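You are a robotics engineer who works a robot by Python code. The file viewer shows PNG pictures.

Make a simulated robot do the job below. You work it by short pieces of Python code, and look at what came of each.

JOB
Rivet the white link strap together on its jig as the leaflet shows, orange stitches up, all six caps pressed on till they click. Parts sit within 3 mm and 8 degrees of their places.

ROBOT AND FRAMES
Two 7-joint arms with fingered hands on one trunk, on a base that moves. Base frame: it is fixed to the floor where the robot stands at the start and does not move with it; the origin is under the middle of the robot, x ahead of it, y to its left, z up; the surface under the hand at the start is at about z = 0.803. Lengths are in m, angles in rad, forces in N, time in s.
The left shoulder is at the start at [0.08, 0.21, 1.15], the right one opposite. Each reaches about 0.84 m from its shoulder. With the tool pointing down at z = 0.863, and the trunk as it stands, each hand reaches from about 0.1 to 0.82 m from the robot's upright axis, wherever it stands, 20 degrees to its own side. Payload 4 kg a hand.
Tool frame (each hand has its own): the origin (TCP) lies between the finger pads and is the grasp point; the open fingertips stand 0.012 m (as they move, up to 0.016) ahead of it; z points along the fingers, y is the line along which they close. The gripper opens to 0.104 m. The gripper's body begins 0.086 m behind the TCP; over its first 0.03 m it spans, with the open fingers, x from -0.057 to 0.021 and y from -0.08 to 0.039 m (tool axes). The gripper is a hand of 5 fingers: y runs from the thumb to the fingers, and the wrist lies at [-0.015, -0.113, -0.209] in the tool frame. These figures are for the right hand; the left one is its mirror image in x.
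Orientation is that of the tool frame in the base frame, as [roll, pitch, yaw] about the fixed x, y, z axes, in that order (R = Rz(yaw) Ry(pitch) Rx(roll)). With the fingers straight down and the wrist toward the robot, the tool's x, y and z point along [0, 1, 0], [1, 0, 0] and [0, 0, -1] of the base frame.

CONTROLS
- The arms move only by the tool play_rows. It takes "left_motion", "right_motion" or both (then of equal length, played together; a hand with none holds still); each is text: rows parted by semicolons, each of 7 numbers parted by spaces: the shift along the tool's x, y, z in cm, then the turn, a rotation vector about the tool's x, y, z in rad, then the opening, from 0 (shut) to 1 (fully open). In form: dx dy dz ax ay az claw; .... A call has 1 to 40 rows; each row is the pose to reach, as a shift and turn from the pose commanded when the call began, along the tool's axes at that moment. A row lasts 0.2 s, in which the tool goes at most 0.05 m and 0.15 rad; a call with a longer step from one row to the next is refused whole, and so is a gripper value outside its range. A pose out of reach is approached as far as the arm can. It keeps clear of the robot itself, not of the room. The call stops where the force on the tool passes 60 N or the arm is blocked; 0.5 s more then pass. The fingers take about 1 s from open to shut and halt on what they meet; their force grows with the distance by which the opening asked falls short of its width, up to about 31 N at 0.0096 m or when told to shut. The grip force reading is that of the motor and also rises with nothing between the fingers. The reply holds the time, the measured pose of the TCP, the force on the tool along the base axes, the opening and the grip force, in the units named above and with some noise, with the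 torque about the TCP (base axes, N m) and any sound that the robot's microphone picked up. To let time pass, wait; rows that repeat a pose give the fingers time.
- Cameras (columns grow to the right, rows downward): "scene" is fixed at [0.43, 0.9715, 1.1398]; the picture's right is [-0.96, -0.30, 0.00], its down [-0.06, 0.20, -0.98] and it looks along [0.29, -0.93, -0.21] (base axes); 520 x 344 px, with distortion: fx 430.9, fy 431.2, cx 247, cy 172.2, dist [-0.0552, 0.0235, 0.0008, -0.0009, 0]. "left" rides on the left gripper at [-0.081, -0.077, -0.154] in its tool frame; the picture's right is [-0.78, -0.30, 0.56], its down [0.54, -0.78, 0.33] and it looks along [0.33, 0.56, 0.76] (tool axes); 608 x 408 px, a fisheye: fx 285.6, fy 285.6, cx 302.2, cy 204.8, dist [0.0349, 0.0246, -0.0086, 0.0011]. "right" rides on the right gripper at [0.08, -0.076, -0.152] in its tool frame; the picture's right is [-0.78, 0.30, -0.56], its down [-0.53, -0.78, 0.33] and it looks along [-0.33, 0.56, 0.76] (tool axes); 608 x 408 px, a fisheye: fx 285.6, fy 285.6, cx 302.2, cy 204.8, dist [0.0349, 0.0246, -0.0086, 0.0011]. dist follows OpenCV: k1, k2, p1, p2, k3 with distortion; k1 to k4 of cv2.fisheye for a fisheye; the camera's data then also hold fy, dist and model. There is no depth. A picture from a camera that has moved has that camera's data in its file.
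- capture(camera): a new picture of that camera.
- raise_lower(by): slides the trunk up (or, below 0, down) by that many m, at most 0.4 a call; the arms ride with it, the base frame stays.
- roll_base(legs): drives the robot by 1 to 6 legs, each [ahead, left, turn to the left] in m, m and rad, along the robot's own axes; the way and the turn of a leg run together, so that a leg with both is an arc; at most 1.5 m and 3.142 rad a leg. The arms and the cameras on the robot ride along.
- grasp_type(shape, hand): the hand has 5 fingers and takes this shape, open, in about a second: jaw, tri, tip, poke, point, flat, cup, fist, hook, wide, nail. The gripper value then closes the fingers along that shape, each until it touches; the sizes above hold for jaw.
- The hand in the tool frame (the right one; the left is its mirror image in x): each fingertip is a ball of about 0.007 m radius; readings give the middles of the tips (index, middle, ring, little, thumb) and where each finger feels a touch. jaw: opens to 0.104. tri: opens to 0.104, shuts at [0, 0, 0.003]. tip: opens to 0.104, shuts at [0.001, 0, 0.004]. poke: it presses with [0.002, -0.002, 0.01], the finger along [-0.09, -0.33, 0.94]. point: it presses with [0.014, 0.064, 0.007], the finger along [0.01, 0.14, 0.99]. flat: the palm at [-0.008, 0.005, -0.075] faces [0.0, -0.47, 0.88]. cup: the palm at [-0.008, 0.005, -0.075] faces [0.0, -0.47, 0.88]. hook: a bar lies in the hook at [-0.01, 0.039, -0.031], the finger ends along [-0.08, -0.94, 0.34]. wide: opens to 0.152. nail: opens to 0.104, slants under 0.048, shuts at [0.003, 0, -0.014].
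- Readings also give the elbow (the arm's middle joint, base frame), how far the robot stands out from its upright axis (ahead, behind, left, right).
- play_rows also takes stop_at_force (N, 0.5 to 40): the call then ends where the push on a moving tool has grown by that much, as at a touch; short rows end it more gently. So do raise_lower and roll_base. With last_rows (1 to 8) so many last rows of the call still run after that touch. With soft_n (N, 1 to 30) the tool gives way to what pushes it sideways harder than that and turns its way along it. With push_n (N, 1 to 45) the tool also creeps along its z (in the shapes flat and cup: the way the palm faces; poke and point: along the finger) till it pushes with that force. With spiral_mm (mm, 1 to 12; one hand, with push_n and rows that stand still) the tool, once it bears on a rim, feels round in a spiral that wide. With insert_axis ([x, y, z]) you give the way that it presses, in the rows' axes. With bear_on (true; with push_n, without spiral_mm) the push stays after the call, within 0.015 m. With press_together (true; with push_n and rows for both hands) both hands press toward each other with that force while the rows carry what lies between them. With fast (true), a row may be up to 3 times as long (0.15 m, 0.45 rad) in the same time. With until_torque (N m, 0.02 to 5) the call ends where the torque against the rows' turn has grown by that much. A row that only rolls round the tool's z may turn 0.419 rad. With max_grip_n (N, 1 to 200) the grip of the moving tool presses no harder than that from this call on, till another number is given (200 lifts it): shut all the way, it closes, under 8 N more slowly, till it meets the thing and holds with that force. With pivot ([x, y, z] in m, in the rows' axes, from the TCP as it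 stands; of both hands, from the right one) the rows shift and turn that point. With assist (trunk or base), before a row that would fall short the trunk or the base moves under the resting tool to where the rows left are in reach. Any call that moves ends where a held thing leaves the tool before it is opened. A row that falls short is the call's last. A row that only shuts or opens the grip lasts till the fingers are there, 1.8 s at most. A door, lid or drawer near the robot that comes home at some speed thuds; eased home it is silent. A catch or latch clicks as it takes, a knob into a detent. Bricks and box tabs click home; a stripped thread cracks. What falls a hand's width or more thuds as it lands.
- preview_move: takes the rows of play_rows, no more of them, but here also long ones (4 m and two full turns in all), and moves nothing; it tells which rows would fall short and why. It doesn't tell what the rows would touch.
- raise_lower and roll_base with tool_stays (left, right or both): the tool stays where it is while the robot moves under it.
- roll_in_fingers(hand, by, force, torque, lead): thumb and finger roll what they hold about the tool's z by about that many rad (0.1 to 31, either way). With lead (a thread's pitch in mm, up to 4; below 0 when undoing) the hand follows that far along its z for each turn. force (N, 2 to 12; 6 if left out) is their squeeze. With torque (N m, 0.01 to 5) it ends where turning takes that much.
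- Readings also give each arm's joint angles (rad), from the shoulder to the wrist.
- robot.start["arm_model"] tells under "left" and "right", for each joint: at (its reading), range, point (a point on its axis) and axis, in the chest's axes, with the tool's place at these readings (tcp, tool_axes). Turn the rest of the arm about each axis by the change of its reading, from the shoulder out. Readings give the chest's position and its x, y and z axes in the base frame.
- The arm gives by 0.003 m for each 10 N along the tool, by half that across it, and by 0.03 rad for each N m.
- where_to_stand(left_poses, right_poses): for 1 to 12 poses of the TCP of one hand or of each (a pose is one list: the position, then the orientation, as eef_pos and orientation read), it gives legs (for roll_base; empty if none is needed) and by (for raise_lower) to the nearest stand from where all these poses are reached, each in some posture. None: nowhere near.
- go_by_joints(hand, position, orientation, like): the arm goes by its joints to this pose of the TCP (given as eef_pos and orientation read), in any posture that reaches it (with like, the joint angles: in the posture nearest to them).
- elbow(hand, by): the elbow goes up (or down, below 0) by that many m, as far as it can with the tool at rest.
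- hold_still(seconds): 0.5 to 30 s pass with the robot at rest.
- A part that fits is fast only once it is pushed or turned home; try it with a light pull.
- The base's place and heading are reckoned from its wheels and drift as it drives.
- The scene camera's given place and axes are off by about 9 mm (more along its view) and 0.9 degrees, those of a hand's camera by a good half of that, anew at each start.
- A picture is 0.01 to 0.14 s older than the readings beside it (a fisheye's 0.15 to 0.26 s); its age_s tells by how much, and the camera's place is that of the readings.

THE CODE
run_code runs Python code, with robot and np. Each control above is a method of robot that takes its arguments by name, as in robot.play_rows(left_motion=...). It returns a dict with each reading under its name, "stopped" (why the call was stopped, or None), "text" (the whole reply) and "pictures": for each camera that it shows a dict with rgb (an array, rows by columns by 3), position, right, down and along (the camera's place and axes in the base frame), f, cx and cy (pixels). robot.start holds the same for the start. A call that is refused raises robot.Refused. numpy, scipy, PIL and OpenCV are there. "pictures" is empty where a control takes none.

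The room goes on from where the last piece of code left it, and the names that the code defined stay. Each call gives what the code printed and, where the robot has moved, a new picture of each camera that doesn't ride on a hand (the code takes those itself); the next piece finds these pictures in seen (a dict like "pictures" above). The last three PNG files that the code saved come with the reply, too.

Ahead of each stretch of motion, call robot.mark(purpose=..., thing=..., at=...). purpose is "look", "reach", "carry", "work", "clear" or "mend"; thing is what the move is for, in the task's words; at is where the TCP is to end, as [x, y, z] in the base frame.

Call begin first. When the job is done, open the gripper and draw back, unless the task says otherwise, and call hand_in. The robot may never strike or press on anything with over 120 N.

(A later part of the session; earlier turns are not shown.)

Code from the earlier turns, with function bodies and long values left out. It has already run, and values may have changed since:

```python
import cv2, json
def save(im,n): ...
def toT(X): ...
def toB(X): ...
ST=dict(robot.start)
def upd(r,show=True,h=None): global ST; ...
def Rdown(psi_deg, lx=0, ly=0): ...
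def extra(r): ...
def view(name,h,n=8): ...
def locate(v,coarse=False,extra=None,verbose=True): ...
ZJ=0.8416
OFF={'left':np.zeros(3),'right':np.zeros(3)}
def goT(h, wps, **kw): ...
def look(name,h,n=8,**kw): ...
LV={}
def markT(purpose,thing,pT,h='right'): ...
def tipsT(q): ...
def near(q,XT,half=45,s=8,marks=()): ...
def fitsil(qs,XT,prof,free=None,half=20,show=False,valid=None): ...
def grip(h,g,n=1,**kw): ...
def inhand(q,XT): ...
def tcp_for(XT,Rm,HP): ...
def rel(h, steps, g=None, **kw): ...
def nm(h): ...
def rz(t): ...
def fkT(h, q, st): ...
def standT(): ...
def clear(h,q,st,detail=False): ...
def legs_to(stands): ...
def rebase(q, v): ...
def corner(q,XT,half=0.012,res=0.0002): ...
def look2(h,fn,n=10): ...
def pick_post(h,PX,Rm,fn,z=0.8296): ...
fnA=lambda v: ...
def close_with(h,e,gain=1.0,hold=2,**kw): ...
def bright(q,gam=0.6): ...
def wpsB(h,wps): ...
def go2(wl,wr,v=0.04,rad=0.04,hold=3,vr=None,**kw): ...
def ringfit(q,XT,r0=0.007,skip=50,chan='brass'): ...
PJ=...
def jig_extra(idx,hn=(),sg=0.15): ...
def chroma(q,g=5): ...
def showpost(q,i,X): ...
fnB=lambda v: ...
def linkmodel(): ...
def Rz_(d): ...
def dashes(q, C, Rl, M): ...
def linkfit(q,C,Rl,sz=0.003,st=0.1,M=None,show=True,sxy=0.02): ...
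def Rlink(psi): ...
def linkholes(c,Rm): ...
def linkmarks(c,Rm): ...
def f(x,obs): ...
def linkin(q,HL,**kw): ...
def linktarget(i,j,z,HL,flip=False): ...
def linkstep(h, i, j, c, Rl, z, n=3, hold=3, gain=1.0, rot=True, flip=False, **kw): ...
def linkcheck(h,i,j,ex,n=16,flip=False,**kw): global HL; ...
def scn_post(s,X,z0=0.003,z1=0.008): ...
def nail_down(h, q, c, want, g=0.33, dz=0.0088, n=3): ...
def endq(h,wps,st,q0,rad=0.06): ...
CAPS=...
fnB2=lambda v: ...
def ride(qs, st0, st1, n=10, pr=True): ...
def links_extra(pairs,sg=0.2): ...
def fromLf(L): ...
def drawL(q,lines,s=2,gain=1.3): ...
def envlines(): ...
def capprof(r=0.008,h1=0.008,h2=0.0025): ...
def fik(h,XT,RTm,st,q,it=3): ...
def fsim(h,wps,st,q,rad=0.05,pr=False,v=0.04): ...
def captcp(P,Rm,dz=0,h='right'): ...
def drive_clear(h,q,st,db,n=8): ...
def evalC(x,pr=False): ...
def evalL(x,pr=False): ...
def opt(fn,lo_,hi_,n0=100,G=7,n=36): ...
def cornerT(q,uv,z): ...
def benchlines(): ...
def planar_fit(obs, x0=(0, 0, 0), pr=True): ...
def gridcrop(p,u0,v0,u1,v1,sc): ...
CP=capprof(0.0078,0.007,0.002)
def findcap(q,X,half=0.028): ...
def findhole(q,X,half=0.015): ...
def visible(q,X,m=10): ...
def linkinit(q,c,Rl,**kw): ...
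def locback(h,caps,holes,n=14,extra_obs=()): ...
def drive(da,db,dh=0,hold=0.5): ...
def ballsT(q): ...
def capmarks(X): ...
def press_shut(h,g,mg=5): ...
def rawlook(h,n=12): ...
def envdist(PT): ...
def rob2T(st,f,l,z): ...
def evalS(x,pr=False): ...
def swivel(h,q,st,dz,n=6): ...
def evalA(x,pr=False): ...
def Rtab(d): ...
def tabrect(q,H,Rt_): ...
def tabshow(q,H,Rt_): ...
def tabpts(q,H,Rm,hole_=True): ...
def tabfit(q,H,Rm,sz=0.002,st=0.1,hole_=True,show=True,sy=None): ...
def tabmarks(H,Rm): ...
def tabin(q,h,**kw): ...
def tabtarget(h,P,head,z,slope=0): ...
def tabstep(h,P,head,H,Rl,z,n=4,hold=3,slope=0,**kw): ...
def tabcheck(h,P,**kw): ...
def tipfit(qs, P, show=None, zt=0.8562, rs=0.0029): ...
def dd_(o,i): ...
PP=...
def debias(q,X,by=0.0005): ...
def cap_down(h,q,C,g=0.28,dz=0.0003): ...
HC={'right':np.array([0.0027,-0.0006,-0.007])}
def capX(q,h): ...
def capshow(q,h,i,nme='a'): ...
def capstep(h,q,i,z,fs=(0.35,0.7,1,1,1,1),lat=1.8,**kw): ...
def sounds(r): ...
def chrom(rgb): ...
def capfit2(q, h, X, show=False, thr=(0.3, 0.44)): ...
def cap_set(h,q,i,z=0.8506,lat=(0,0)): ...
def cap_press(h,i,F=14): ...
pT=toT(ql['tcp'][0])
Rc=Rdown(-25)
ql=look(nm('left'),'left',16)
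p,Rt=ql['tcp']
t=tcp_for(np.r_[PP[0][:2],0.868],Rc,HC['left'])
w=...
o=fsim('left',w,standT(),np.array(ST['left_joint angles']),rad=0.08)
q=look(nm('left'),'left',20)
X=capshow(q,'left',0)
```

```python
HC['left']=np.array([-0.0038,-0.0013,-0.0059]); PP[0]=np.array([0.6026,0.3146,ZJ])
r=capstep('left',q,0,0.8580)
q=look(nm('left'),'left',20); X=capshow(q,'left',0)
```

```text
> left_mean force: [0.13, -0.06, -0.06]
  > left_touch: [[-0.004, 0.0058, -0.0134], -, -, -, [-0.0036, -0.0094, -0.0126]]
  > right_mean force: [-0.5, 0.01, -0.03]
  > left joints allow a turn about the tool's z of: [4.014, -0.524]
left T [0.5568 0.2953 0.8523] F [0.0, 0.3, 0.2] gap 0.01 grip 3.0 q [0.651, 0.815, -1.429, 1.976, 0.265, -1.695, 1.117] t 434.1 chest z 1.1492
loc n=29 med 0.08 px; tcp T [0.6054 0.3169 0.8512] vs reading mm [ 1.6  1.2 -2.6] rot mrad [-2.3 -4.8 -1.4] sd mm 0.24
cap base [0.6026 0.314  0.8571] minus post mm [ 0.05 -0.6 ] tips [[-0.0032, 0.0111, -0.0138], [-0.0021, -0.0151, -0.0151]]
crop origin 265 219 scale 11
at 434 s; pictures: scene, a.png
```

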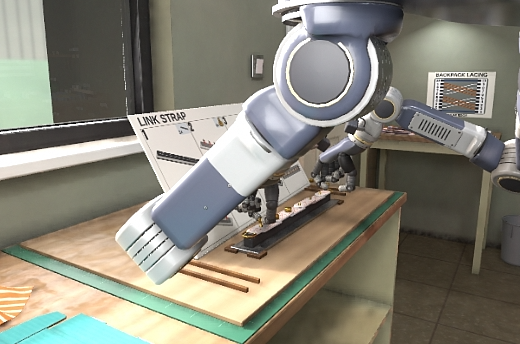

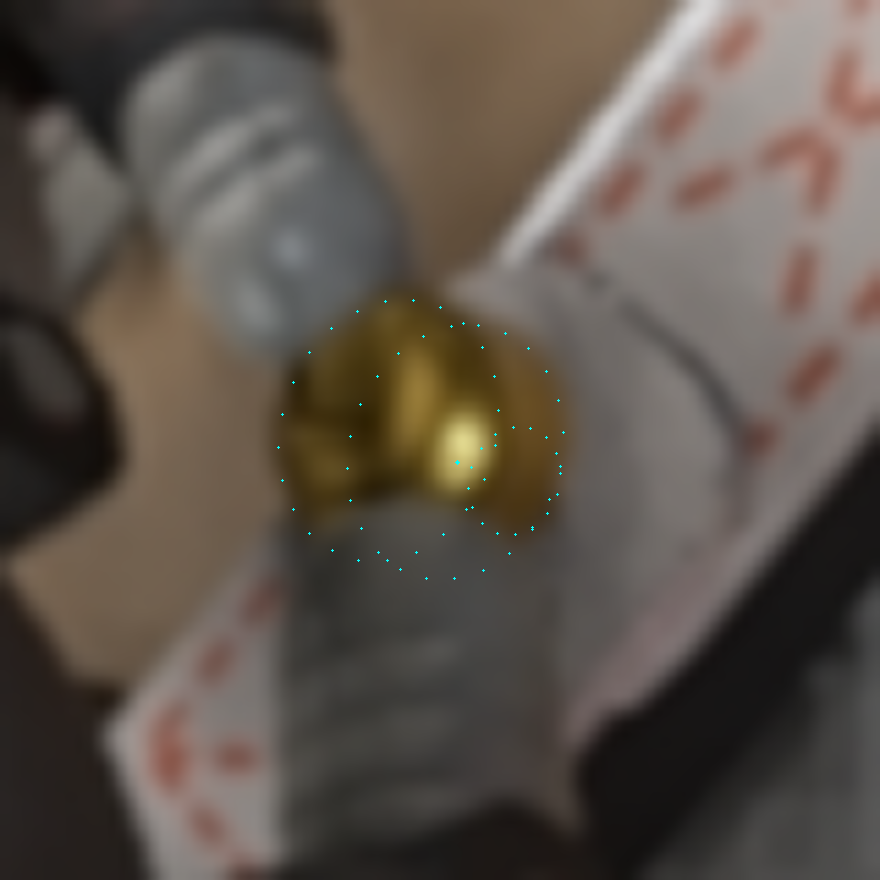

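```python
dx,dy=0.0001,0.0008
r=rel('left',[(dx,dy,0),(dx,dy,-0.0008),(dx,dy,-0.0018),(dx,dy,-0.0028),(dx,dy,-0.0038),(dx,dy,-0.0038),(dx,dy,-0.0038)],stop_at_force=2.5); print(r['stopped'])
q=look(nm('left'),'left',20); X=capshow(q,'left',0)
```

```text
> left_mean force: [-0.3, 0.12, -0.26]
  > left_touch: [[-0.0035, 0.0062, -0.0128], -, -, -, [-0.0043, -0.0089, -0.0127]]
  > right_mean force: [-0.34, -0.08, 0.15]
  > left joints allow a turn about the tool's z of: [4.014, -0.524]
left T [0.5576 0.2968 0.8468] F [0.1, 0.6, 0.4] gap 0.01 grip 2.8 q [0.667, 0.803, -1.443, 1.976, 0.255, -1.682, 1.114] t 435.8 chest z 1.1492
None
loc n=28 med 0.08 px; tcp T [0.6052 0.3181 0.8474] vs reading mm [ 0.6  1.  -1. ] rot mrad [-2.1 -3.  -1. ] sd mm 0.23
cap base [0.6024 0.3152 0.8533] minus post mm [-0.17  0.59] tips [[-0.0032, 0.0111, -0.0138], [-0.0021, -0.0151, -0.0151]]
crop origin 265 219 scale 11
at 436 s; pictures: scene, a.png
```

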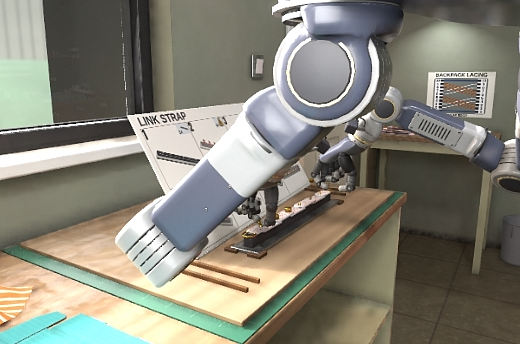

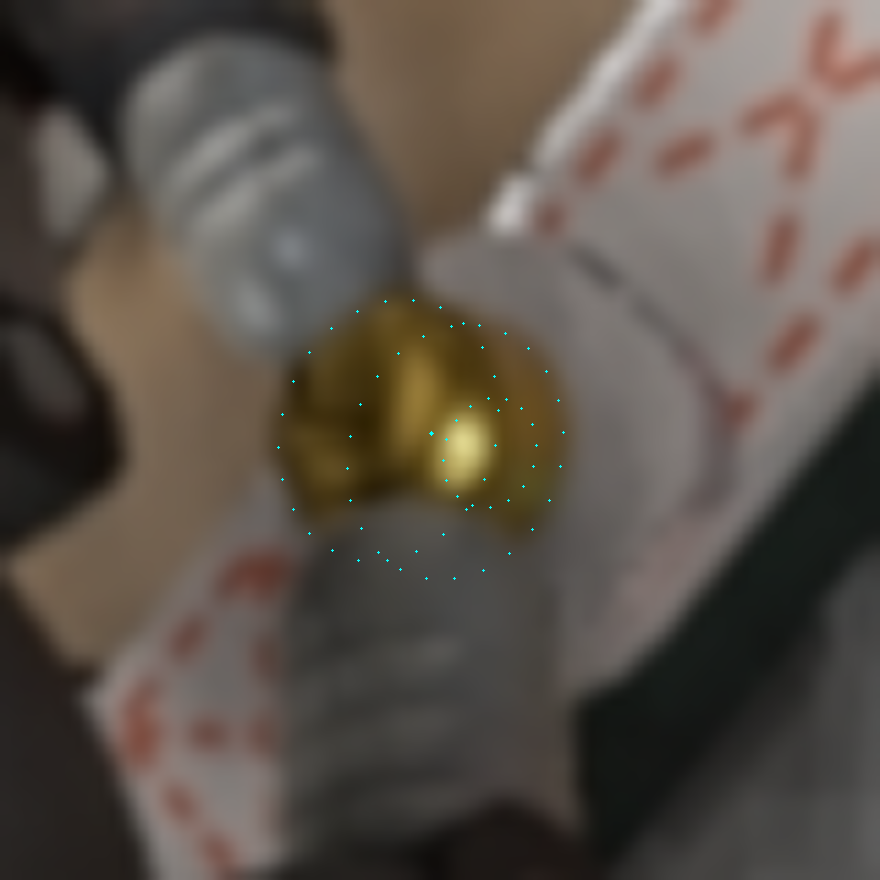

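```python
q=cap_set('left',q,0,z=0.8512)
```

```text
> left_touch: [[-0.0036, 0.0062, -0.0132], -, -, -, [-0.0032, -0.009, -0.0129]]
  > left joints allow a turn about the tool's z of: [4.014, -0.524]
left T [0.5581 0.2967 0.8446] F [0.9, 0.8, 0.8] gap 0.0099 grip 2.9 q [0.668, 0.799, -1.45, 1.974, 0.248, -1.677, 1.115] t 437.0 chest z 1.1492
None
SOUND []
  > left_mean force: [0.34, -0.14, -0.17]
  > right_mean force: [-0.07, 0.11, -0.14]
  > left joints allow a turn about the tool's z of: [4.014, -1.571]
left T [0.5557 0.2972 0.8589] F [1.2, 0.0, -0.1] gap 0.024 grip 0.0 q [0.642, 0.822, -1.407, 1.99, 0.276, -1.719, 1.11] t 439.2 chest z 1.1492
SOUND []
loc n=29 med 0.09 px; tcp T [0.6046 0.3183 0.8588] vs reading mm [ 1.9  0.8 -1.6] rot mrad [-2.1 -3.7 -1.6] sd mm 0.24
shift [0.08 1.02] same height: tool [ 0.3  -0.99 -0.  ]  same y: tool [ 1.36 -0.    2.17]
crop origin 276 221 scale 11
at 439 s; pictures: scene, a.png
```

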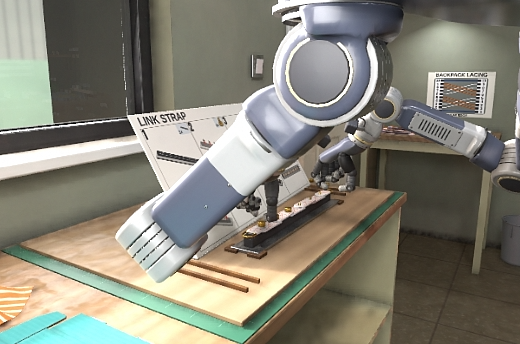

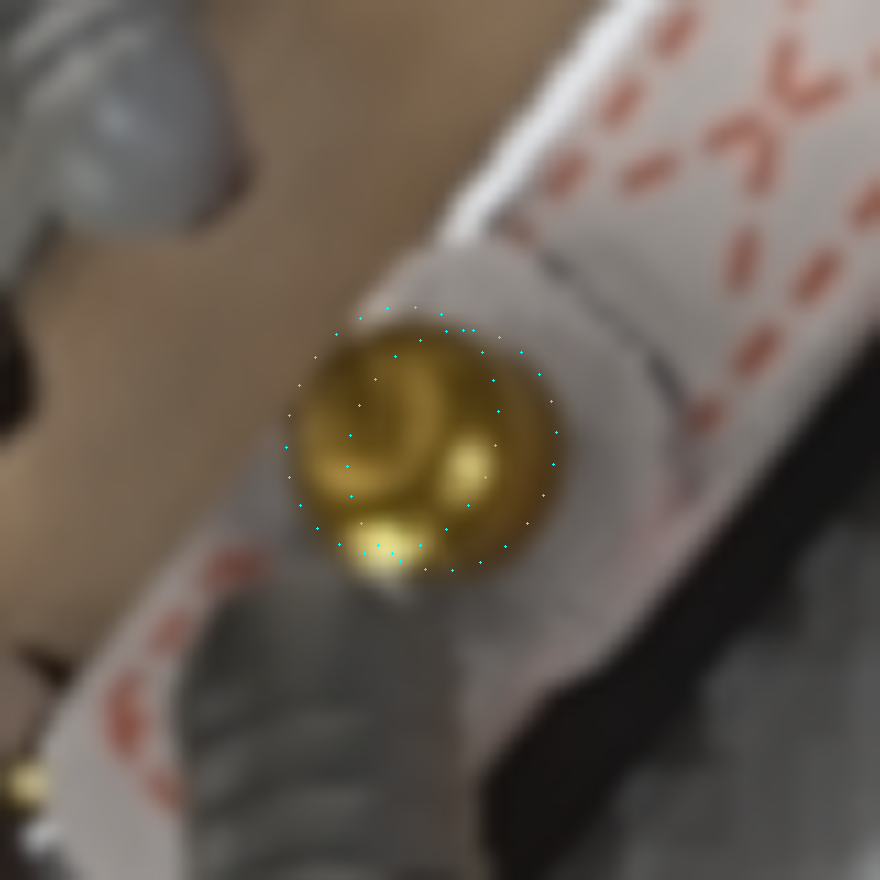

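```python
PP[0]=np.array([0.6022,0.3147,ZJ])
q,L=cap_press('left',0)
```

```text
> left_mean force: [0.18, 0.04, 0.05]
  > right_mean force: [0.08, -0.13, 0.04]
  > left joints allow a turn about the tool's z of: [4.014, -1.571]
left T [0.5557 0.2972 0.8588] F [0.6, -0.2, 0.4] gap 0.0 grip 15.0 q [0.642, 0.822, -1.407, 1.99, 0.276, -1.719, 1.11] t 441.1 chest z 1.1492
[[-0.0038, 0.0023, -0.0137], [-0.0037, -0.008, -0.0144]]
loc n=29 med 0.09 px; tcp T [0.6046 0.3183 0.8587] vs reading mm [ 1.8  0.7 -1.7] rot mrad [-2.1 -3.6 -1.5] sd mm 0.23
balls [0.6004 0.3161 0.8727] shift [ 1.8 -1.4]
  > left joints allow a turn about the tool's z of: [4.014, -0.524]
  > heard: snap
  > stopped in row 14 (left hand): the force on the tool changed by as much as was asked; the commanded pose now lies on the row's line, as far along as the tool got
STOPPED stopped in row 14 (left hand): the force on the tool changed by as much as was asked; the commanded pose now lies on the row's line, as far along as the tool got
left T [0.5598 0.2956 0.8514] F [0.2, 0.2, 2.5] gap 0.0 grip 15.5 q [0.667, 0.81, -1.44, 1.972, 0.257, -1.676, 1.115] t 444.7 chest z 1.1503
SOUND ['heard: snap']
loc n=29 med 0.07 px; tcp T [0.6086 0.3168 0.85  ] vs reading mm [ 1.8  0.9 -2.9] rot mrad [-1.7 -2.4 -0.7] sd mm 0.23
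balls [0.6052 0.3146 0.8655]
crop origin 273 225 scale 11
at 445 s; pictures: scene, a.png
```

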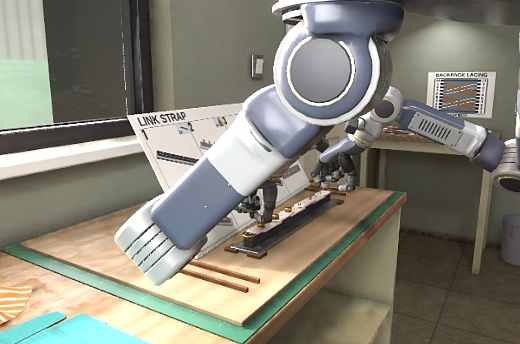

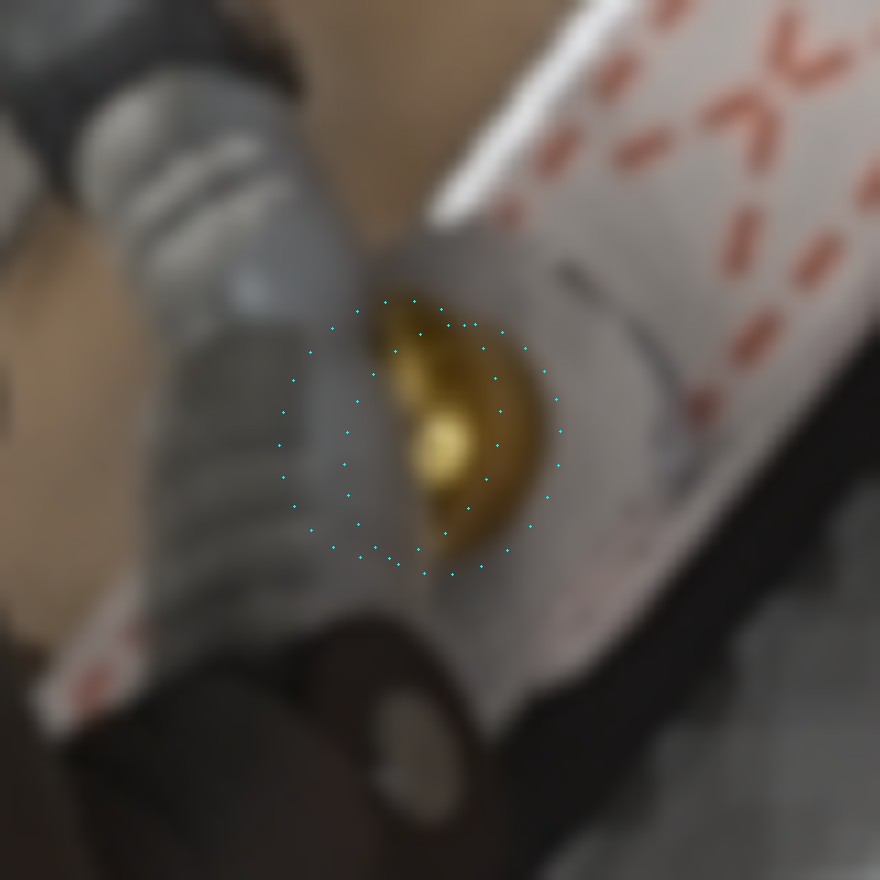

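```python
st=standT(); qR0=np.array(ST['right_joint angles']); qL0=np.array(ST['left_joint angles']); pTl=toT(q['tcp'][0])
for k in ('C2','C5','C6'): print(k,CAPS[k],debias(LV['r_SA'],findcap(LV['r_SA'],CAPS[k],0.015),0).round(4))
def evalB(x,pr=False,psi=-5):
    S=np.array([x[0],x[1],np.radians(x[2]),st[3]]); out=[]; qq=qR0
    for k,i in (('C6',3),('C5',4),('C2',5)):
        Rc=Rdown(psi); g=captcp(CAPS[k],Rc,0); t=tcp_for(np.r_[PP[i][:2],0.85],Rc,HC['right'])
        qq,*o=fsim('right',[(g+[-0.01,0,0.06],Rc),(g,Rc)],S,qq,pr=pr); out.append(o)
        qq,*o=fsim('right',[(g+[-0.02,0,0.07],Rc),(t+[-0.01,-0.02,0.04],Rc),(t,Rc),(t+[0,0,0.04],Rc)],S,qq,pr=pr); out.append(o)
    o=np.array(out); return o[:,0].min(),o[:,1].max(),o[:,2].min(),o[:,3].min()
for b_ in (0.2,0.15,0.1,0.05):
    for H_ in (-33,-20,-10):
        print(b_,H_,np.round(evalB([0.15,b_,H_]),3))
print(fkT('right',qR0,st)[0], fkT('left',qL0,st)[0])
```

```text
C2 [ 0.73   -0.2385  0.8138] [ 0.737  -0.2511  0.8138]
C5 [ 0.66606447 -0.21157497  0.8138    ] [ 0.6663 -0.2132  0.8138]
C6 [ 0.61007718 -0.21491811  0.8138    ] [ 0.6116 -0.2176  0.8138]
0.2 -33 [0.01  0.    0.047 0.382]
0.2 -20 [0.01  0.    0.065 0.379]
0.2 -10 [0.01  0.    0.078 0.284]
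0.15 -33 [0.01  0.    0.034 0.482]
0.15 -20 [0.01  0.    0.052 0.353]
0.15 -10 [0.01  0.    0.065 0.257]
0.1 -33 [0.01  0.    0.02  0.467]
0.1 -20 [0.01  0.    0.039 0.334]
0.1 -10 [0.01  0.    0.052 0.233]
0.05 -33 [0.01  0.    0.007 0.467]
0.05 -20 [0.01  0.    0.025 0.334]
0.05 -10 [0.01  0.    0.039 0.23 ]
[0.52524925 0.09714628 0.8826627 ] [0.6054126  0.31670381 0.85458697]
at 445 s; pictures: none, as the robot has not moved
```

```python
evalB([0.15,0.18,-15],pr=3)
S=np.array([0.15,0.18,np.radians(-15),st[3]])
for k in ('C6','C5','C2'):
    for psi in (-20,-5,10,25,40):
        Rc=Rdown(psi); g=captcp(CAPS[k],Rc,0)
        qq,*o=fsim('right',[([0.55,-0.22,0.88],Rc),(g+[0,-0.005,0.04],Rc),(g,Rc)],S,qR0); print(k,psi,np.round(o,3),clear('right',qq,S,True),qq.round(2))
```

```text
0 [ 0.61  -0.079  0.882] e 0.0000 body 0.116 0.086 hand8-panel (table 0.090) [ 0.79  0.93 -1.26  1.8   0.73 -1.37  0.37] elb [ 0.27 -0.26  0.97]
3 [ 0.603 -0.174  0.871] e 0.0000 body 0.124 0.093 hand8-panel (table 0.080) [ 0.99  0.91 -1.24  1.74  0.75 -1.32  0.26] elb [ 0.23 -0.27  0.96]
6 [ 0.609 -0.216  0.814] e 0.0000 body 0.121 0.066 hand8-panel (table 0.022) [ 1.05  0.82 -1.28  1.59  0.7  -1.16  0.17] elb [ 0.21 -0.26  0.94]
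7 [ 0.61  -0.216  0.807] e 0.0000 body 0.120 0.062 hand8-panel (table 0.015) [ 1.05  0.81 -1.29  1.58  0.69 -1.14  0.16] elb [ 0.21 -0.25  0.94]
0 [ 0.608 -0.216  0.814] e 0.0000 body 0.121 0.067 hand8-panel (table 0.022) [ 1.05  0.82 -1.28  1.59  0.7  -1.16  0.17] elb [ 0.21 -0.26  0.94]
3 [ 0.59  -0.18   0.877] e 0.0000 body 0.125 0.107 hand8-panel (table 0.085) [ 1.02  0.89 -1.24  1.79  0.72 -1.36  0.32] elb [ 0.22 -0.27  0.96]
6 [ 0.59  -0.064  0.88 ] e 0.0000 body 0.110 0.102 hand8-panel (table 0.088) [ 0.76  0.86 -1.29  1.92  0.52 -1.5   0.66] elb [ 0.27 -0.24  0.95]
9 [0.59  0.052 0.882] e 0.0000 body 0.087 0.096 hand8-panel (table 0.090) [ 0.35  0.9  -1.28  1.87  0.39 -1.64  0.97] elb [ 0.35 -0.19  0.96]
12 [0.599 0.132 0.856] e 0.0000 body 0.067 0.069 hand8-panel (table 0.064) [ 0.07  0.91 -1.28  1.69  0.31 -1.63  1.13] elb [ 0.39 -0.14  0.96]
14 [0.599 0.133 0.883] e 0.0000 body 0.067 0.082 hand8-panel (table 0.091) [ 0.04  0.96 -1.23  1.71  0.36 -1.69  1.12] elb [ 0.4  -0.13  0.98]
0 [0.601 0.126 0.883] e 0.0000 body 0.069 0.082 hand8-panel (table 0.091) [ 0.07  0.96 -1.23  1.72  0.36 -1.68  1.11] elb [ 0.39 -0.14  0.97]
3 [0.617 0.026 0.878] e 0.0000 body 0.091 0.072 hand8-panel (table 0.086) [ 0.4   0.91 -1.25  1.79  0.42 -1.56  0.88] elb [ 0.34 -0.2   0.96]
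6 [ 0.636 -0.089  0.873] e 0.0000 body 0.110 0.060 hand8-panel (table 0.081) [ 0.7   0.92 -1.23  1.72  0.57 -1.39  0.58] elb [ 0.29 -0.25  0.96]
9 [ 0.655 -0.199  0.862] e 0.0000 body 0.121 0.046 hand8-panel (table 0.070) [ 0.84  0.96 -1.17  1.5   0.74 -1.23  0.26] elb [ 0.26 -0.27  0.97]
12 [ 0.666 -0.213  0.807] e 0.0000 body 0.116 0.020 hand8-panel (table 0.015) [ 0.83  0.89 -1.2   1.36  0.71 -1.08  0.19] elb [ 0.26 -0.26  0.96]
0 [ 0.664 -0.213  0.814] e 0.0000 body 0.117 0.023 hand8-panel (table 0.022) [ 0.84  0.9  -1.2   1.38  0.72 -1.1   0.19] elb [ 0.26 -0.26  0.96]
3 [ 0.64  -0.181  0.877] e 0.0000 body 0.122 0.065 hand8-panel (table 0.085) [ 0.86  0.96 -1.17  1.61  0.73 -1.3   0.32] elb [ 0.26 -0.27  0.97]
6 [ 0.615 -0.073  0.88 ] e 0.0000 body 0.110 0.080 hand8-panel (table 0.088) [ 0.71  0.9  -1.25  1.81  0.55 -1.45  0.63] elb [ 0.29 -0.25  0.96]
9 [0.591 0.036 0.882] e 0.0000 body 0.091 0.095 hand8-panel (table 0.090) [ 0.41  0.9  -1.29  1.88  0.41 -1.62  0.93] elb [ 0.34 -0.2   0.96]
12 [0.597 0.074 0.876] e 0.0000 body 0.082 0.084 hand8-panel (table 0.084) [ 0.27  0.91 -1.28  1.81  0.37 -1.63  1.01] elb [ 0.36 -0.18  0.96]
13 [0.597 0.074 0.883] e 0.0000 body 0.082 0.088 hand8-panel (table 0.091) [ 0.26  0.92 -1.26  1.82  0.38 -1.65  1.01] elb [ 0.37 -0.18  0.97]
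0 [0.6   0.067 0.883] e 0.0000 body 0.084 0.086 hand8-panel (table 0.091) [ 0.29  0.92 -1.26  1.82  0.39 -1.64  0.99] elb [ 0.36 -0.18  0.97]
3 [ 0.636 -0.024  0.878] e 0.0000 body 0.100 0.059 hand8-panel (table 0.086) [ 0.52  0.93 -1.24  1.74  0.5  -1.47  0.75] elb [ 0.33 -0.22  0.97]
6 [ 0.677 -0.129  0.873] e 0.0000 body 0.112 0.027 hand8-panel (table 0.081) [ 0.66  0.99 -1.17  1.52  0.66 -1.29  0.45] elb [ 0.3  -0.25  0.98]
9 [ 0.717 -0.228  0.862] e 0.0000 body 0.118 0.031 hand8-panel (table 0.070) [ 0.67  1.08 -1.09  1.17  0.83 -1.12  0.15] elb [ 0.31 -0.26  1.  ]
12 [ 0.73  -0.24   0.807] e 0.0000 body 0.112 0.035 hand3-panel (table 0.015) [ 0.62  1.03 -1.1   1.    0.83 -0.97  0.07] elb [ 0.32 -0.25  0.99]
0 [ 0.728 -0.24   0.814] e 0.0000 body 0.113 0.037 hand3-panel (table 0.022) [ 0.63  1.03 -1.1   1.02  0.83 -0.99  0.07] elb [ 0.32 -0.25  0.99]
3 [ 0.696 -0.213  0.876] e 0.0000 body 0.120 0.027 hand8-panel (table 0.084) [ 0.72  1.06 -1.11  1.31  0.81 -1.2   0.21] elb [ 0.3  -0.27  1.  ]
6 [ 0.645 -0.117  0.88 ] e 0.0000 body 0.114 0.058 hand8-panel (table 0.088) [ 0.73  0.96 -1.2   1.67  0.63 -1.36  0.5 ] elb [ 0.29 -0.26  0.97]
9 [ 0.594 -0.021  0.882] e 0.0000 body 0.103 0.097 hand8-panel (table 0.090) [ 0.61  0.89 -1.29  1.9   0.47 -1.55  0.79] elb [ 0.3  -0.23  0.96]
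12 [0.596 0.014 0.876] e 0.0000 body 0.095 0.089 hand8-panel (table 0.084) [ 0.49  0.88 -1.3   1.88  0.42 -1.57  0.87] elb [ 0.32 -0.21  0.96]
13 [0.596 0.014 0.883] e 0.0000 body 0.096 0.093 hand8-panel (table 0.091) [ 0.48  0.9  -1.28  1.88  0.43 -1.59  0.87] elb [ 0.33 -0.21  0.96]
C6 -20 [0.066 0.    0.116 0.557] 0.066 hand8-panel (table 0.015) [ 1.01  0.78 -1.3   1.62  0.46 -1.23  0.51]
C6 -5 [0.062 0.    0.116 0.63 ] 0.062 hand8-panel (table 0.015) [ 1.05  0.81 -1.29  1.58  0.69 -1.14  0.16]
C6 10 [0.061 0.    0.116 0.64 ] 0.061 hand8-panel (table 0.015) [ 1.05  0.85 -1.27  1.49  0.94 -1.11 -0.2 ]
C6 25 [0.062 0.    0.117 0.644] 0.062 hand8-panel (table 0.015) [ 1.02  0.91 -1.24  1.38  1.18 -1.15 -0.56]
C6 40 [0.067 0.    0.117 0.623] 0.067 hand8-panel (table 0.015) [ 0.96  0.97 -1.21  1.24  1.37 -1.23 -0.89]
C5 -20 [0.027 0.    0.113 0.554] 0.027 hand8-panel (table 0.015) [ 0.79  0.88 -1.22  1.41  0.5  -1.17  0.55]
C5 -5 [0.02  0.    0.116 0.63 ] 0.020 hand8-panel (table 0.015) [ 0.84  0.9  -1.22  1.36  0.72 -1.08  0.2 ]
C5 10 [0.014 0.    0.117 0.64 ] 0.014 hand8-panel (table 0.015) [ 0.85  0.94 -1.2   1.28  0.98 -1.05 -0.19]
C5 25 [0.013 0.    0.117 0.645] 0.013 hand8-panel (table 0.015) [ 0.82  0.99 -1.18  1.15  1.22 -1.08 -0.57]
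C5 40 [0.016 0.    0.117 0.635] 0.016 hand8-panel (table 0.015) [ 0.75  1.05 -1.15  1.    1.42 -1.18 -0.93]
C2 -20 [0.03  0.    0.109 0.557] 0.030 hand12-panel (table 0.015) [ 0.6   1.01 -1.13  1.06  0.6  -1.04  0.47]
C2 -5 [0.035 0.    0.113 0.63 ] 0.035 hand3-panel (table 0.015) [ 0.63  1.04 -1.13  1.    0.85 -0.97  0.07]
C2 10 [0.03  0.    0.114 0.64 ] 0.030 hand5-panel (table 0.015) [ 0.62  1.07 -1.1   0.89  1.11 -0.96 -0.35]
C2 25 [0.023 0.    0.113 0.645] 0.023 hand5-panel (table 0.015) [ 0.57  1.13 -1.07  0.72  1.35 -1.04 -0.78]
C2 40 [0.017 0.    0.11  0.431] 0.017 hand5-panel (table 0.015) [ 0.47  1.21 -1.04  0.47  1.54 -1.17 -1.19]
at 445 s; pictures: none, as the robot has not moved
```

```python
park=rob2T(st,0.33,0.30,0.93); Rp=Rdown(np.degrees(st[2])-15)
w=[(pTl+[-0.003,0.008,0.04],None,0.0),(park,Rp,0.28)]
o=fsim('left',w,st,qL0,rad=0.05); print(np.round(o[1:],3))
S=np.array([0.15,0.18,np.radians(-15),st[3]])
ride({'left':o[0],'right':qR0},st,S,n=6)
markT('clear','cap',park,'left')
r=goT('left',[(np.array(p_)+[0,0,0.002],R_,g_) for p_,R_,g_ in w],hold=2,rad=0.05,max_grip_n=5)
ql=look(nm('left'),'left',12); qr=look(nm('right'),'right',16); LV['park2']=qr
save(cv2.resize(ql['rgb'],None,fx=1.6,fy=1.6),'b'); save(cv2.resize(qr['rgb'][20:220,0:340],None,fx=3.5,fy=3.5,interpolation=cv2.INTER_CUBIC),'c')
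```

```text
[0.06  0.003 0.102 0.03 ]
[0.165 0.479] -33 base 0.011 | l [0.6  0.55 0.93] 0.092 arm5-table (table 0.092) | r [0.53 0.1  0.88] 0.148 hand8-panel (table 0.091)
[0.156 0.43 ] -30 base 0.020 | l [0.59 0.52 0.93] 0.103 arm5-table (table 0.103) | r [0.54 0.07 0.88] 0.141 hand8-panel (table 0.091)
[0.149 0.38 ] -27 base 0.027 | l [0.58 0.5  0.93] 0.114 hand8-panel (table 0.116) | r [0.55 0.04 0.88] 0.132 hand8-panel (table 0.091)
[0.146 0.33 ] -24 base 0.030 | l [0.57 0.47 0.93] 0.117 hand10-panel (table 0.130) | r [0.56 0.01 0.88] 0.123 hand8-panel (table 0.091)
[0.144 0.28 ] -21 base 0.032 | l [0.56 0.44 0.93] 0.123 hand10-panel (table 0.138) | r [ 0.58 -0.02  0.88] 0.112 hand8-panel (table 0.091)
[0.146 0.23 ] -18 base 0.030 | l [0.55 0.41 0.93] 0.132 hand10-panel (table 0.138) | r [ 0.59 -0.05  0.88] 0.099 hand8-panel (table 0.091)
[0.15 0.18] -15 base 0.026 | l [0.55 0.38 0.93] 0.139 hand10-panel (table 0.138) | r [ 0.61 -0.07  0.88] 0.086 hand8-panel (table 0.091)
  > left_mean force: [0.18, -0.24, 0.35]
  > right_mean force: [-0.29, -0.1, -0.15]
  > left joints allow a turn about the tool's z of: [3.665, -0.873]
left T [0.5598 0.5275 0.9341] F [-0.2, 0.4, 0.5] gap 0.0287 grip 0.0 q [1.794, 0.866, -1.25, 2.346, 1.166, -1.604, 0.023] t 447.2 chest z 1.1495
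loc n=40 med 0.11 px; tcp T [0.6048 0.5492 0.9319] vs reading mm [ 0.5  1.5 -3.7] rot mrad [ 0.6 -1.   1.4] sd mm 0.24
loc n=54 med 0.05 px; tcp T [0.5297 0.0999 0.8793] vs reading mm [ 1.8  3.3 -0.7] rot mrad [-1.2  1.  -0.4] sd mm 0.16
at 447 s; pictures: scene, b.png, c.png
```

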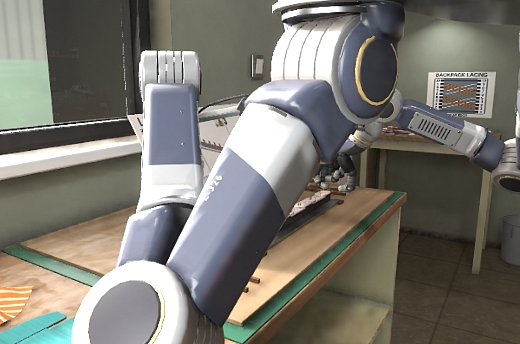

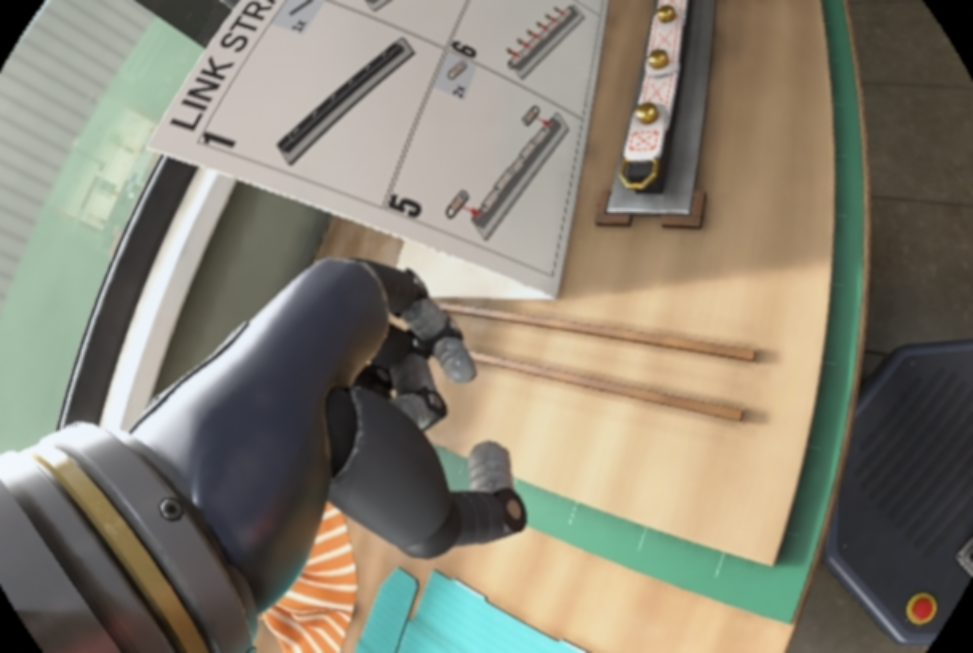

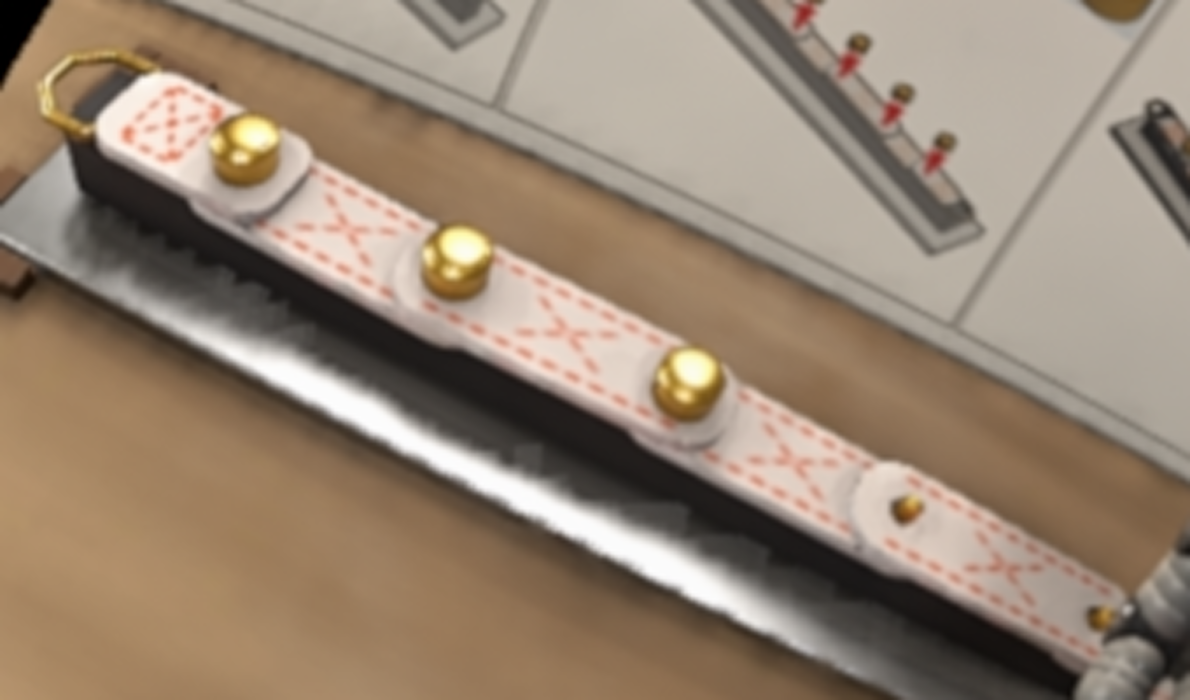

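```python
Rc=Rdown(-8); markT('reach','cap',captcp(CAPS['C6'],Rc,0.022))
r=robot.roll_base(legs=legs_to([(0.148,0.18,-15)])); upd(r,False); extra(r); print(r['stopped'])
upd(robot.hold_still(seconds=0.5),False)
OFF['left']=np.zeros(3); OFF['right']=np.zeros(3)
v=view(nm('right'),'right',16); q=locate(v,coarse=True); rebase(q,v); q=locate(v); OFF['right']=q['off'].copy(); LV['st2']=q
vl=view(nm('left'),'left',16); ql=locate(vl); LV['st2l']=ql
save(cv2.resize(v['rgb'],None,fx=1.6,fy=1.6),'b'); save(cv2.resize(vl['rgb'],None,fx=1.6,fy=1.6),'c')
for i in (3,4,5): print(i,[dd_(tipfit([q_],PJ[i]),i) for q_ in (q,ql,LV['park2'])],((PP[i]-PJ[i])[:2]*1000).round(1))
```

```text
None
loc n=38 med 0.05 px; tcp T [ 0.6109 -0.071   0.8792] vs reading mm [ 1.8 -0.8 -0.6] rot mrad [-0.6  1.5 -9.4] sd mm 0.20
MB yaw deg 0.10 tilt [-0.0002  0.0016] t [0.0559 0.0053 0.0015] stand [ 0.1495  0.1835 -0.2639  1.1513]
loc n=38 med 0.05 px; tcp T [ 0.6109 -0.071   0.8792] vs reading mm [ 0.  -0.  -0.6] rot mrad [-0.5  1.3  0.1] sd mm 0.20
loc n=50 med 0.07 px; tcp T [0.5444 0.379  0.933 ] vs reading mm [-1.3 -4.3 -1.4] rot mrad [-0.6 -0.6  1.3] sd mm 0.28
3 [array([ 0.5, -0.2]), array([0.5, 1. ]), array([0.4, 0.9])] [0.4 0.6]
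4 [array([-1.6,  0.3]), array([-1.6,  1.6]), None] [-1.7  0.4]
5 [array([-0.4,  0.2]), None, None] [-0.3  0.4]
at 450 s; pictures: scene, b.png, c.png
```

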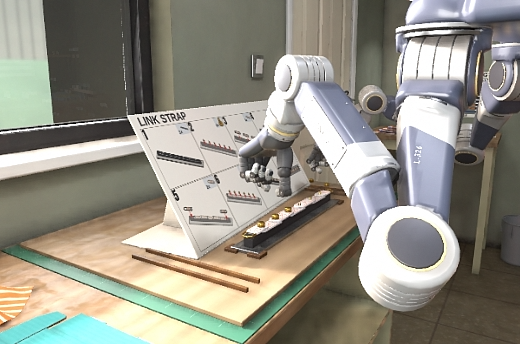

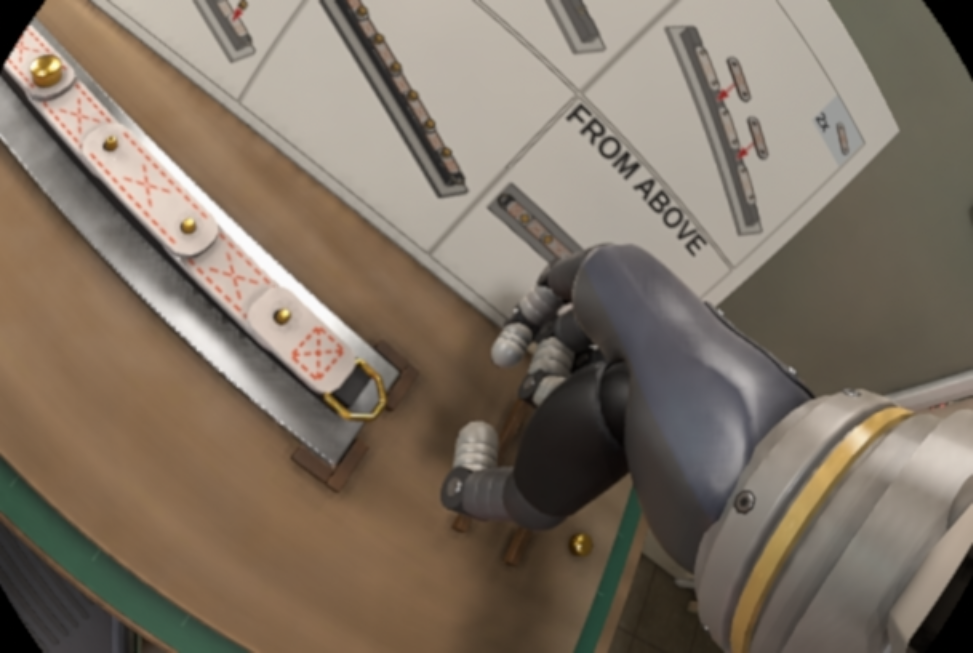

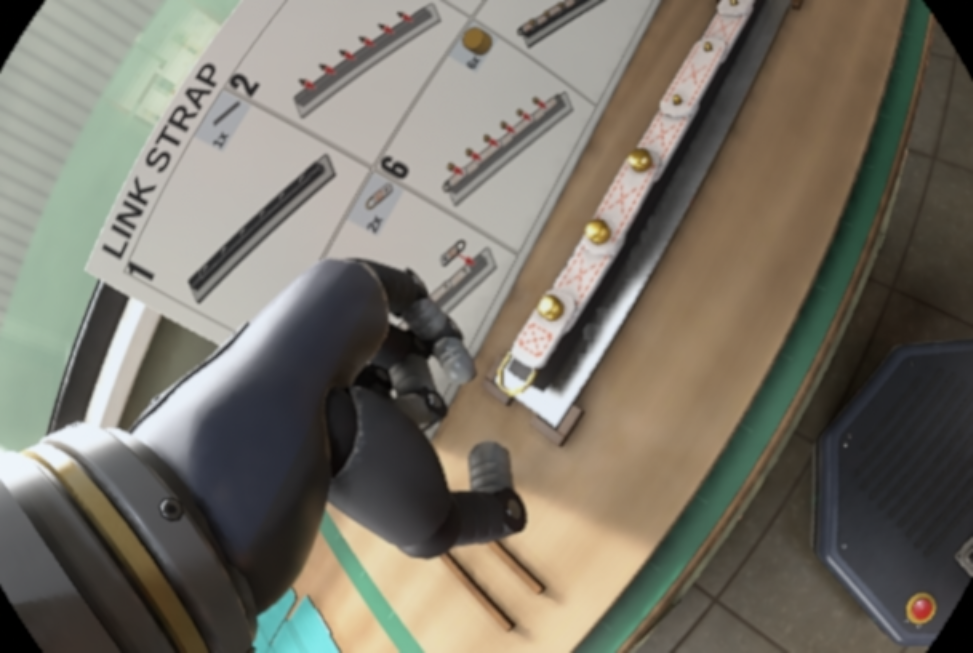

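```python
PP[3]=np.array([0.5987,0.1362,ZJ]); PP[4]=np.array([0.5967,0.0767,ZJ]); PP[5]=np.array([0.5952,0.0170,ZJ])
C6=debias(q,findcap(q,CAPS['C6'],0.015)); print(C6)
Rc=Rdown(-8); t=tcp_for(C6+[0,0,0.022],Rc,np.array([0.003,-0.001,-0.007]))
w=[(t+[0,0.03,0.04],Rc,0.28),(t,Rc,0.28)]
print(np.round(fsim('right',w,standT(),np.array(ST['right_joint angles']))[1:],3))
r=goT('right',w,hold=3)
qr=look(nm('right'),'right',16); C6=debias(qr,findcap(qr,C6,0.015)); print(C6)
for k in ('C5','C2'): print(k,visible(qr,CAPS[k]),findcap(qr,CAPS[k],0.015))
save(near(qr,C6,half=50,s=8,marks=capmarks(C6)),'a'); save(cv2.resize(qr['rgb'],None,fx=1.6,fy=1.6),'b')
```

```text
[ 0.61030649 -0.21644561  0.8138    ]
[0.073 0.    0.116 0.639]
  > left_mean force: [0.27, -0.01, -0.26]
  > right_mean force: [-0.22, -0.4, -0.02]
  > right joints allow a turn about the tool's z of: [1.571, -2.618]
right T [ 0.5567 -0.2404  0.8299] F [-0.5, 0.3, 0.1] gap 0.0285 grip 0.2 q [1.031, 0.852, -1.248, 1.606, 0.691, -1.21, 0.232] t 452.2 chest z 1.1501
loc n=5 med 0.10 px; tcp T [ 0.61   -0.221   0.8312] vs reading mm [-0.2 -0.1 -0.2] rot mrad [-2.8 -0.3  0.1] sd mm 0.62
[ 0.61010213 -0.2161631   0.8138    ]
C5 True [ 0.66627212 -0.21306609  0.8138    ]
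C2 True [ 0.73025405 -0.23756306  0.8138    ]
crop origin 229 202 scale 8
at 452 s; pictures: scene, a.png, b.png
```

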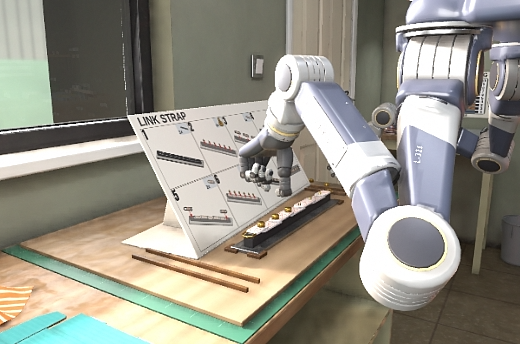

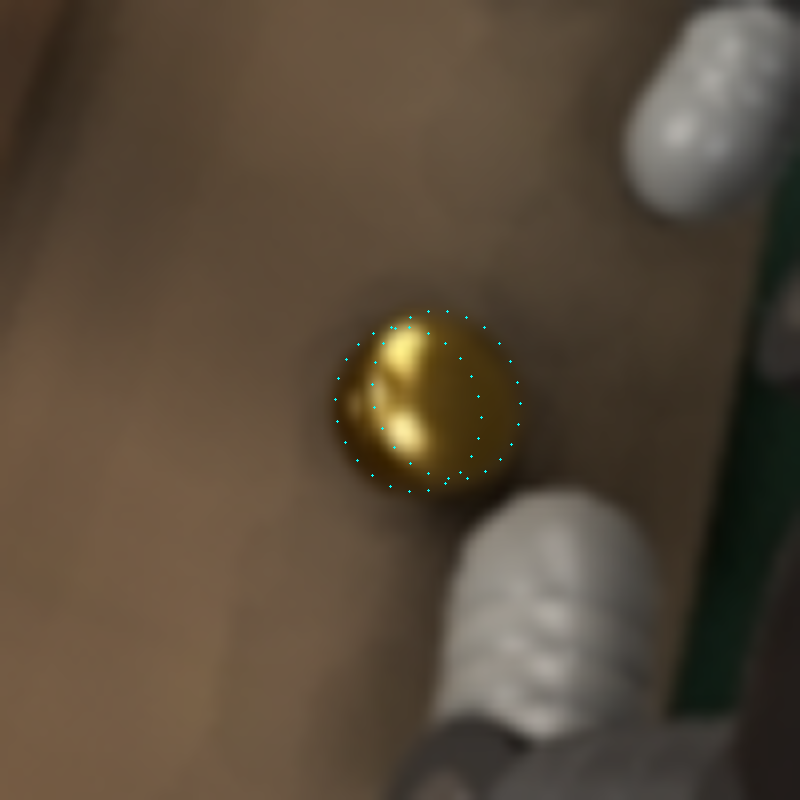

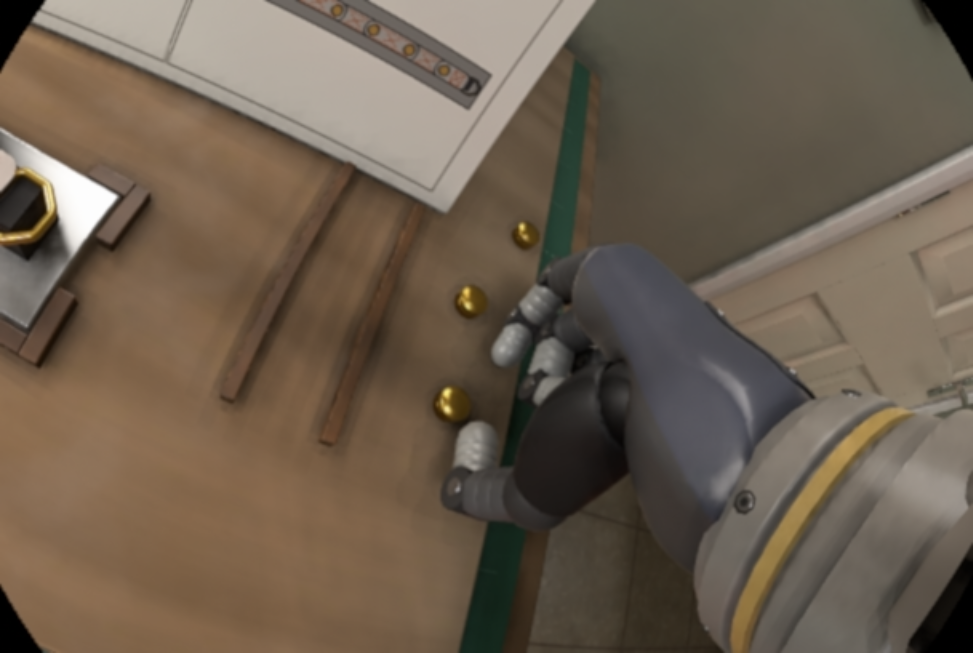

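```python
CAPS['C5']=debias(qr,findcap(qr,CAPS['C5'],0.015)); CAPS['C2']=debias(qr,findcap(qr,CAPS['C2'],0.015))
r=cap_down('right',qr,C6,dz=0.0003)
qr=look(nm('right'),'right',16); Cb=debias(qr,fitsil(qr,C6,CP,half=22)); print(Cb,'in hand',(inhand(qr,Cb)*1000).round(1),tipsT(qr).round(4))
save(near(qr,Cb,half=40,s=10,marks=capmarks(Cb)),'a')
```

```text
shift mm [  0.6   1.7 -24.1]
  > left_mean force: [0.22, 0.02, 0.11]
  > right_mean force: [0.54, -0.16, 1.71]
  > right_touch: [[0.0067, 0.0176, -0.0074], -, -, -, -]
  > right joints allow a turn about the tool's z of: [1.745, -2.443]
right T [ 0.5583 -0.237   0.8059] F [0.2, -0.1, 2.0] gap 0.0291 grip 0.2 q [1.037, 0.801, -1.274, 1.576, 0.649, -1.155, 0.216] t 453.9 chest z 1.1501
few features 3
few features 3
[ 0.61075926 -0.21604355  0.8138    ] in hand [ 1.3 -1.3 -6.4] [[ 0.6328 -0.2182  0.8213]
 [ 0.5904 -0.2127  0.8219]]
crop origin 260 209 scale 10
at 454 s; pictures: scene, a.png
```

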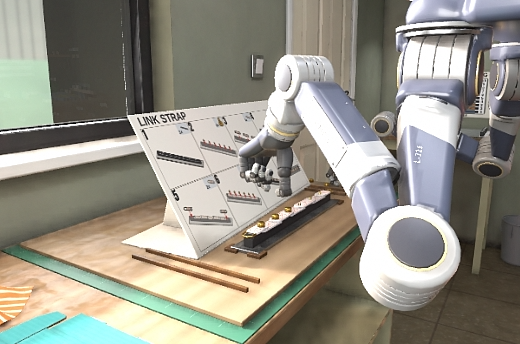

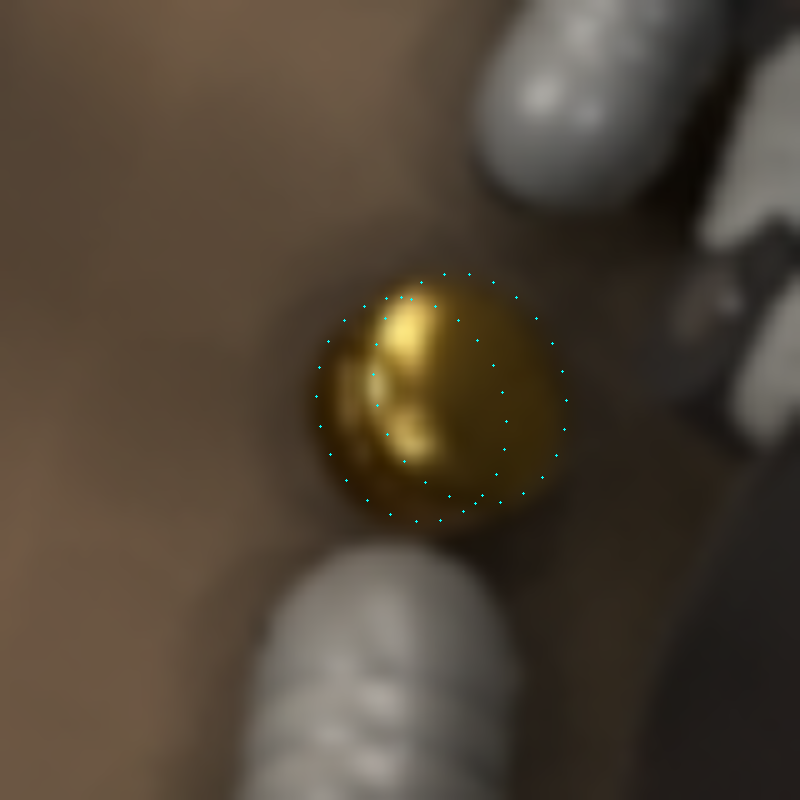

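```python
r=rel('right',[(-0.0004,-0.0007,0.0005),(-0.0006,-0.0013,0.0002)])
r=grip('right',0,n=4,push_n=2.5,max_grip_n=5)
qr=look(nm('right'),'right',16); p,Rt=qr['tcp']; X=toT(p+Rt@np.array([0.003,-0.001,-0.007])); capfit2(qr,'right',X)
save(near(qr,X,half=40,s=10,marks=capmarks(X)),'a')
```

```text
> right_touch: [[0.0069, 0.0184, -0.0073], -, -, -, -]
  > right joints allow a turn about the tool's z of: [1.745, -2.443]
right T [ 0.5567 -0.2382  0.8051] F [0.7, 0.9, 2.5] gap 0.0291 grip 0.1 q [1.04, 0.801, -1.272, 1.574, 0.653, -1.155, 0.211] t 454.8 chest z 1.1501
  > left_mean force: [-0.06, -0.18, 0.15]
  > right_mean force: [0.2, -0.52, 2.14]
  > right_touch: [[0.0058, 0.0092, -0.012], -, -, -, [0.0036, -0.008, -0.015]]
  > right joints allow a turn about the tool's z of: [1.745, -2.443]
right T [ 0.5577 -0.2374  0.8054] F [-0.6, -0.2, 2.7] gap 0.0117 grip 3.7 q [1.038, 0.801, -1.272, 1.573, 0.651, -1.154, 0.211] t 456.9 chest z 1.1501
[[0.0033, 0.0106, -0.0136], [0.0032, -0.0156, -0.0154]]
few features 2
few features 2
shift [-1.12 -0.5 ] same height: tool [ 1.37 -0.19  0.  ]  same y: tool [ 1.18 -0.    0.37]
crop origin 259 207 scale 10
at 457 s; pictures: scene, a.png
```

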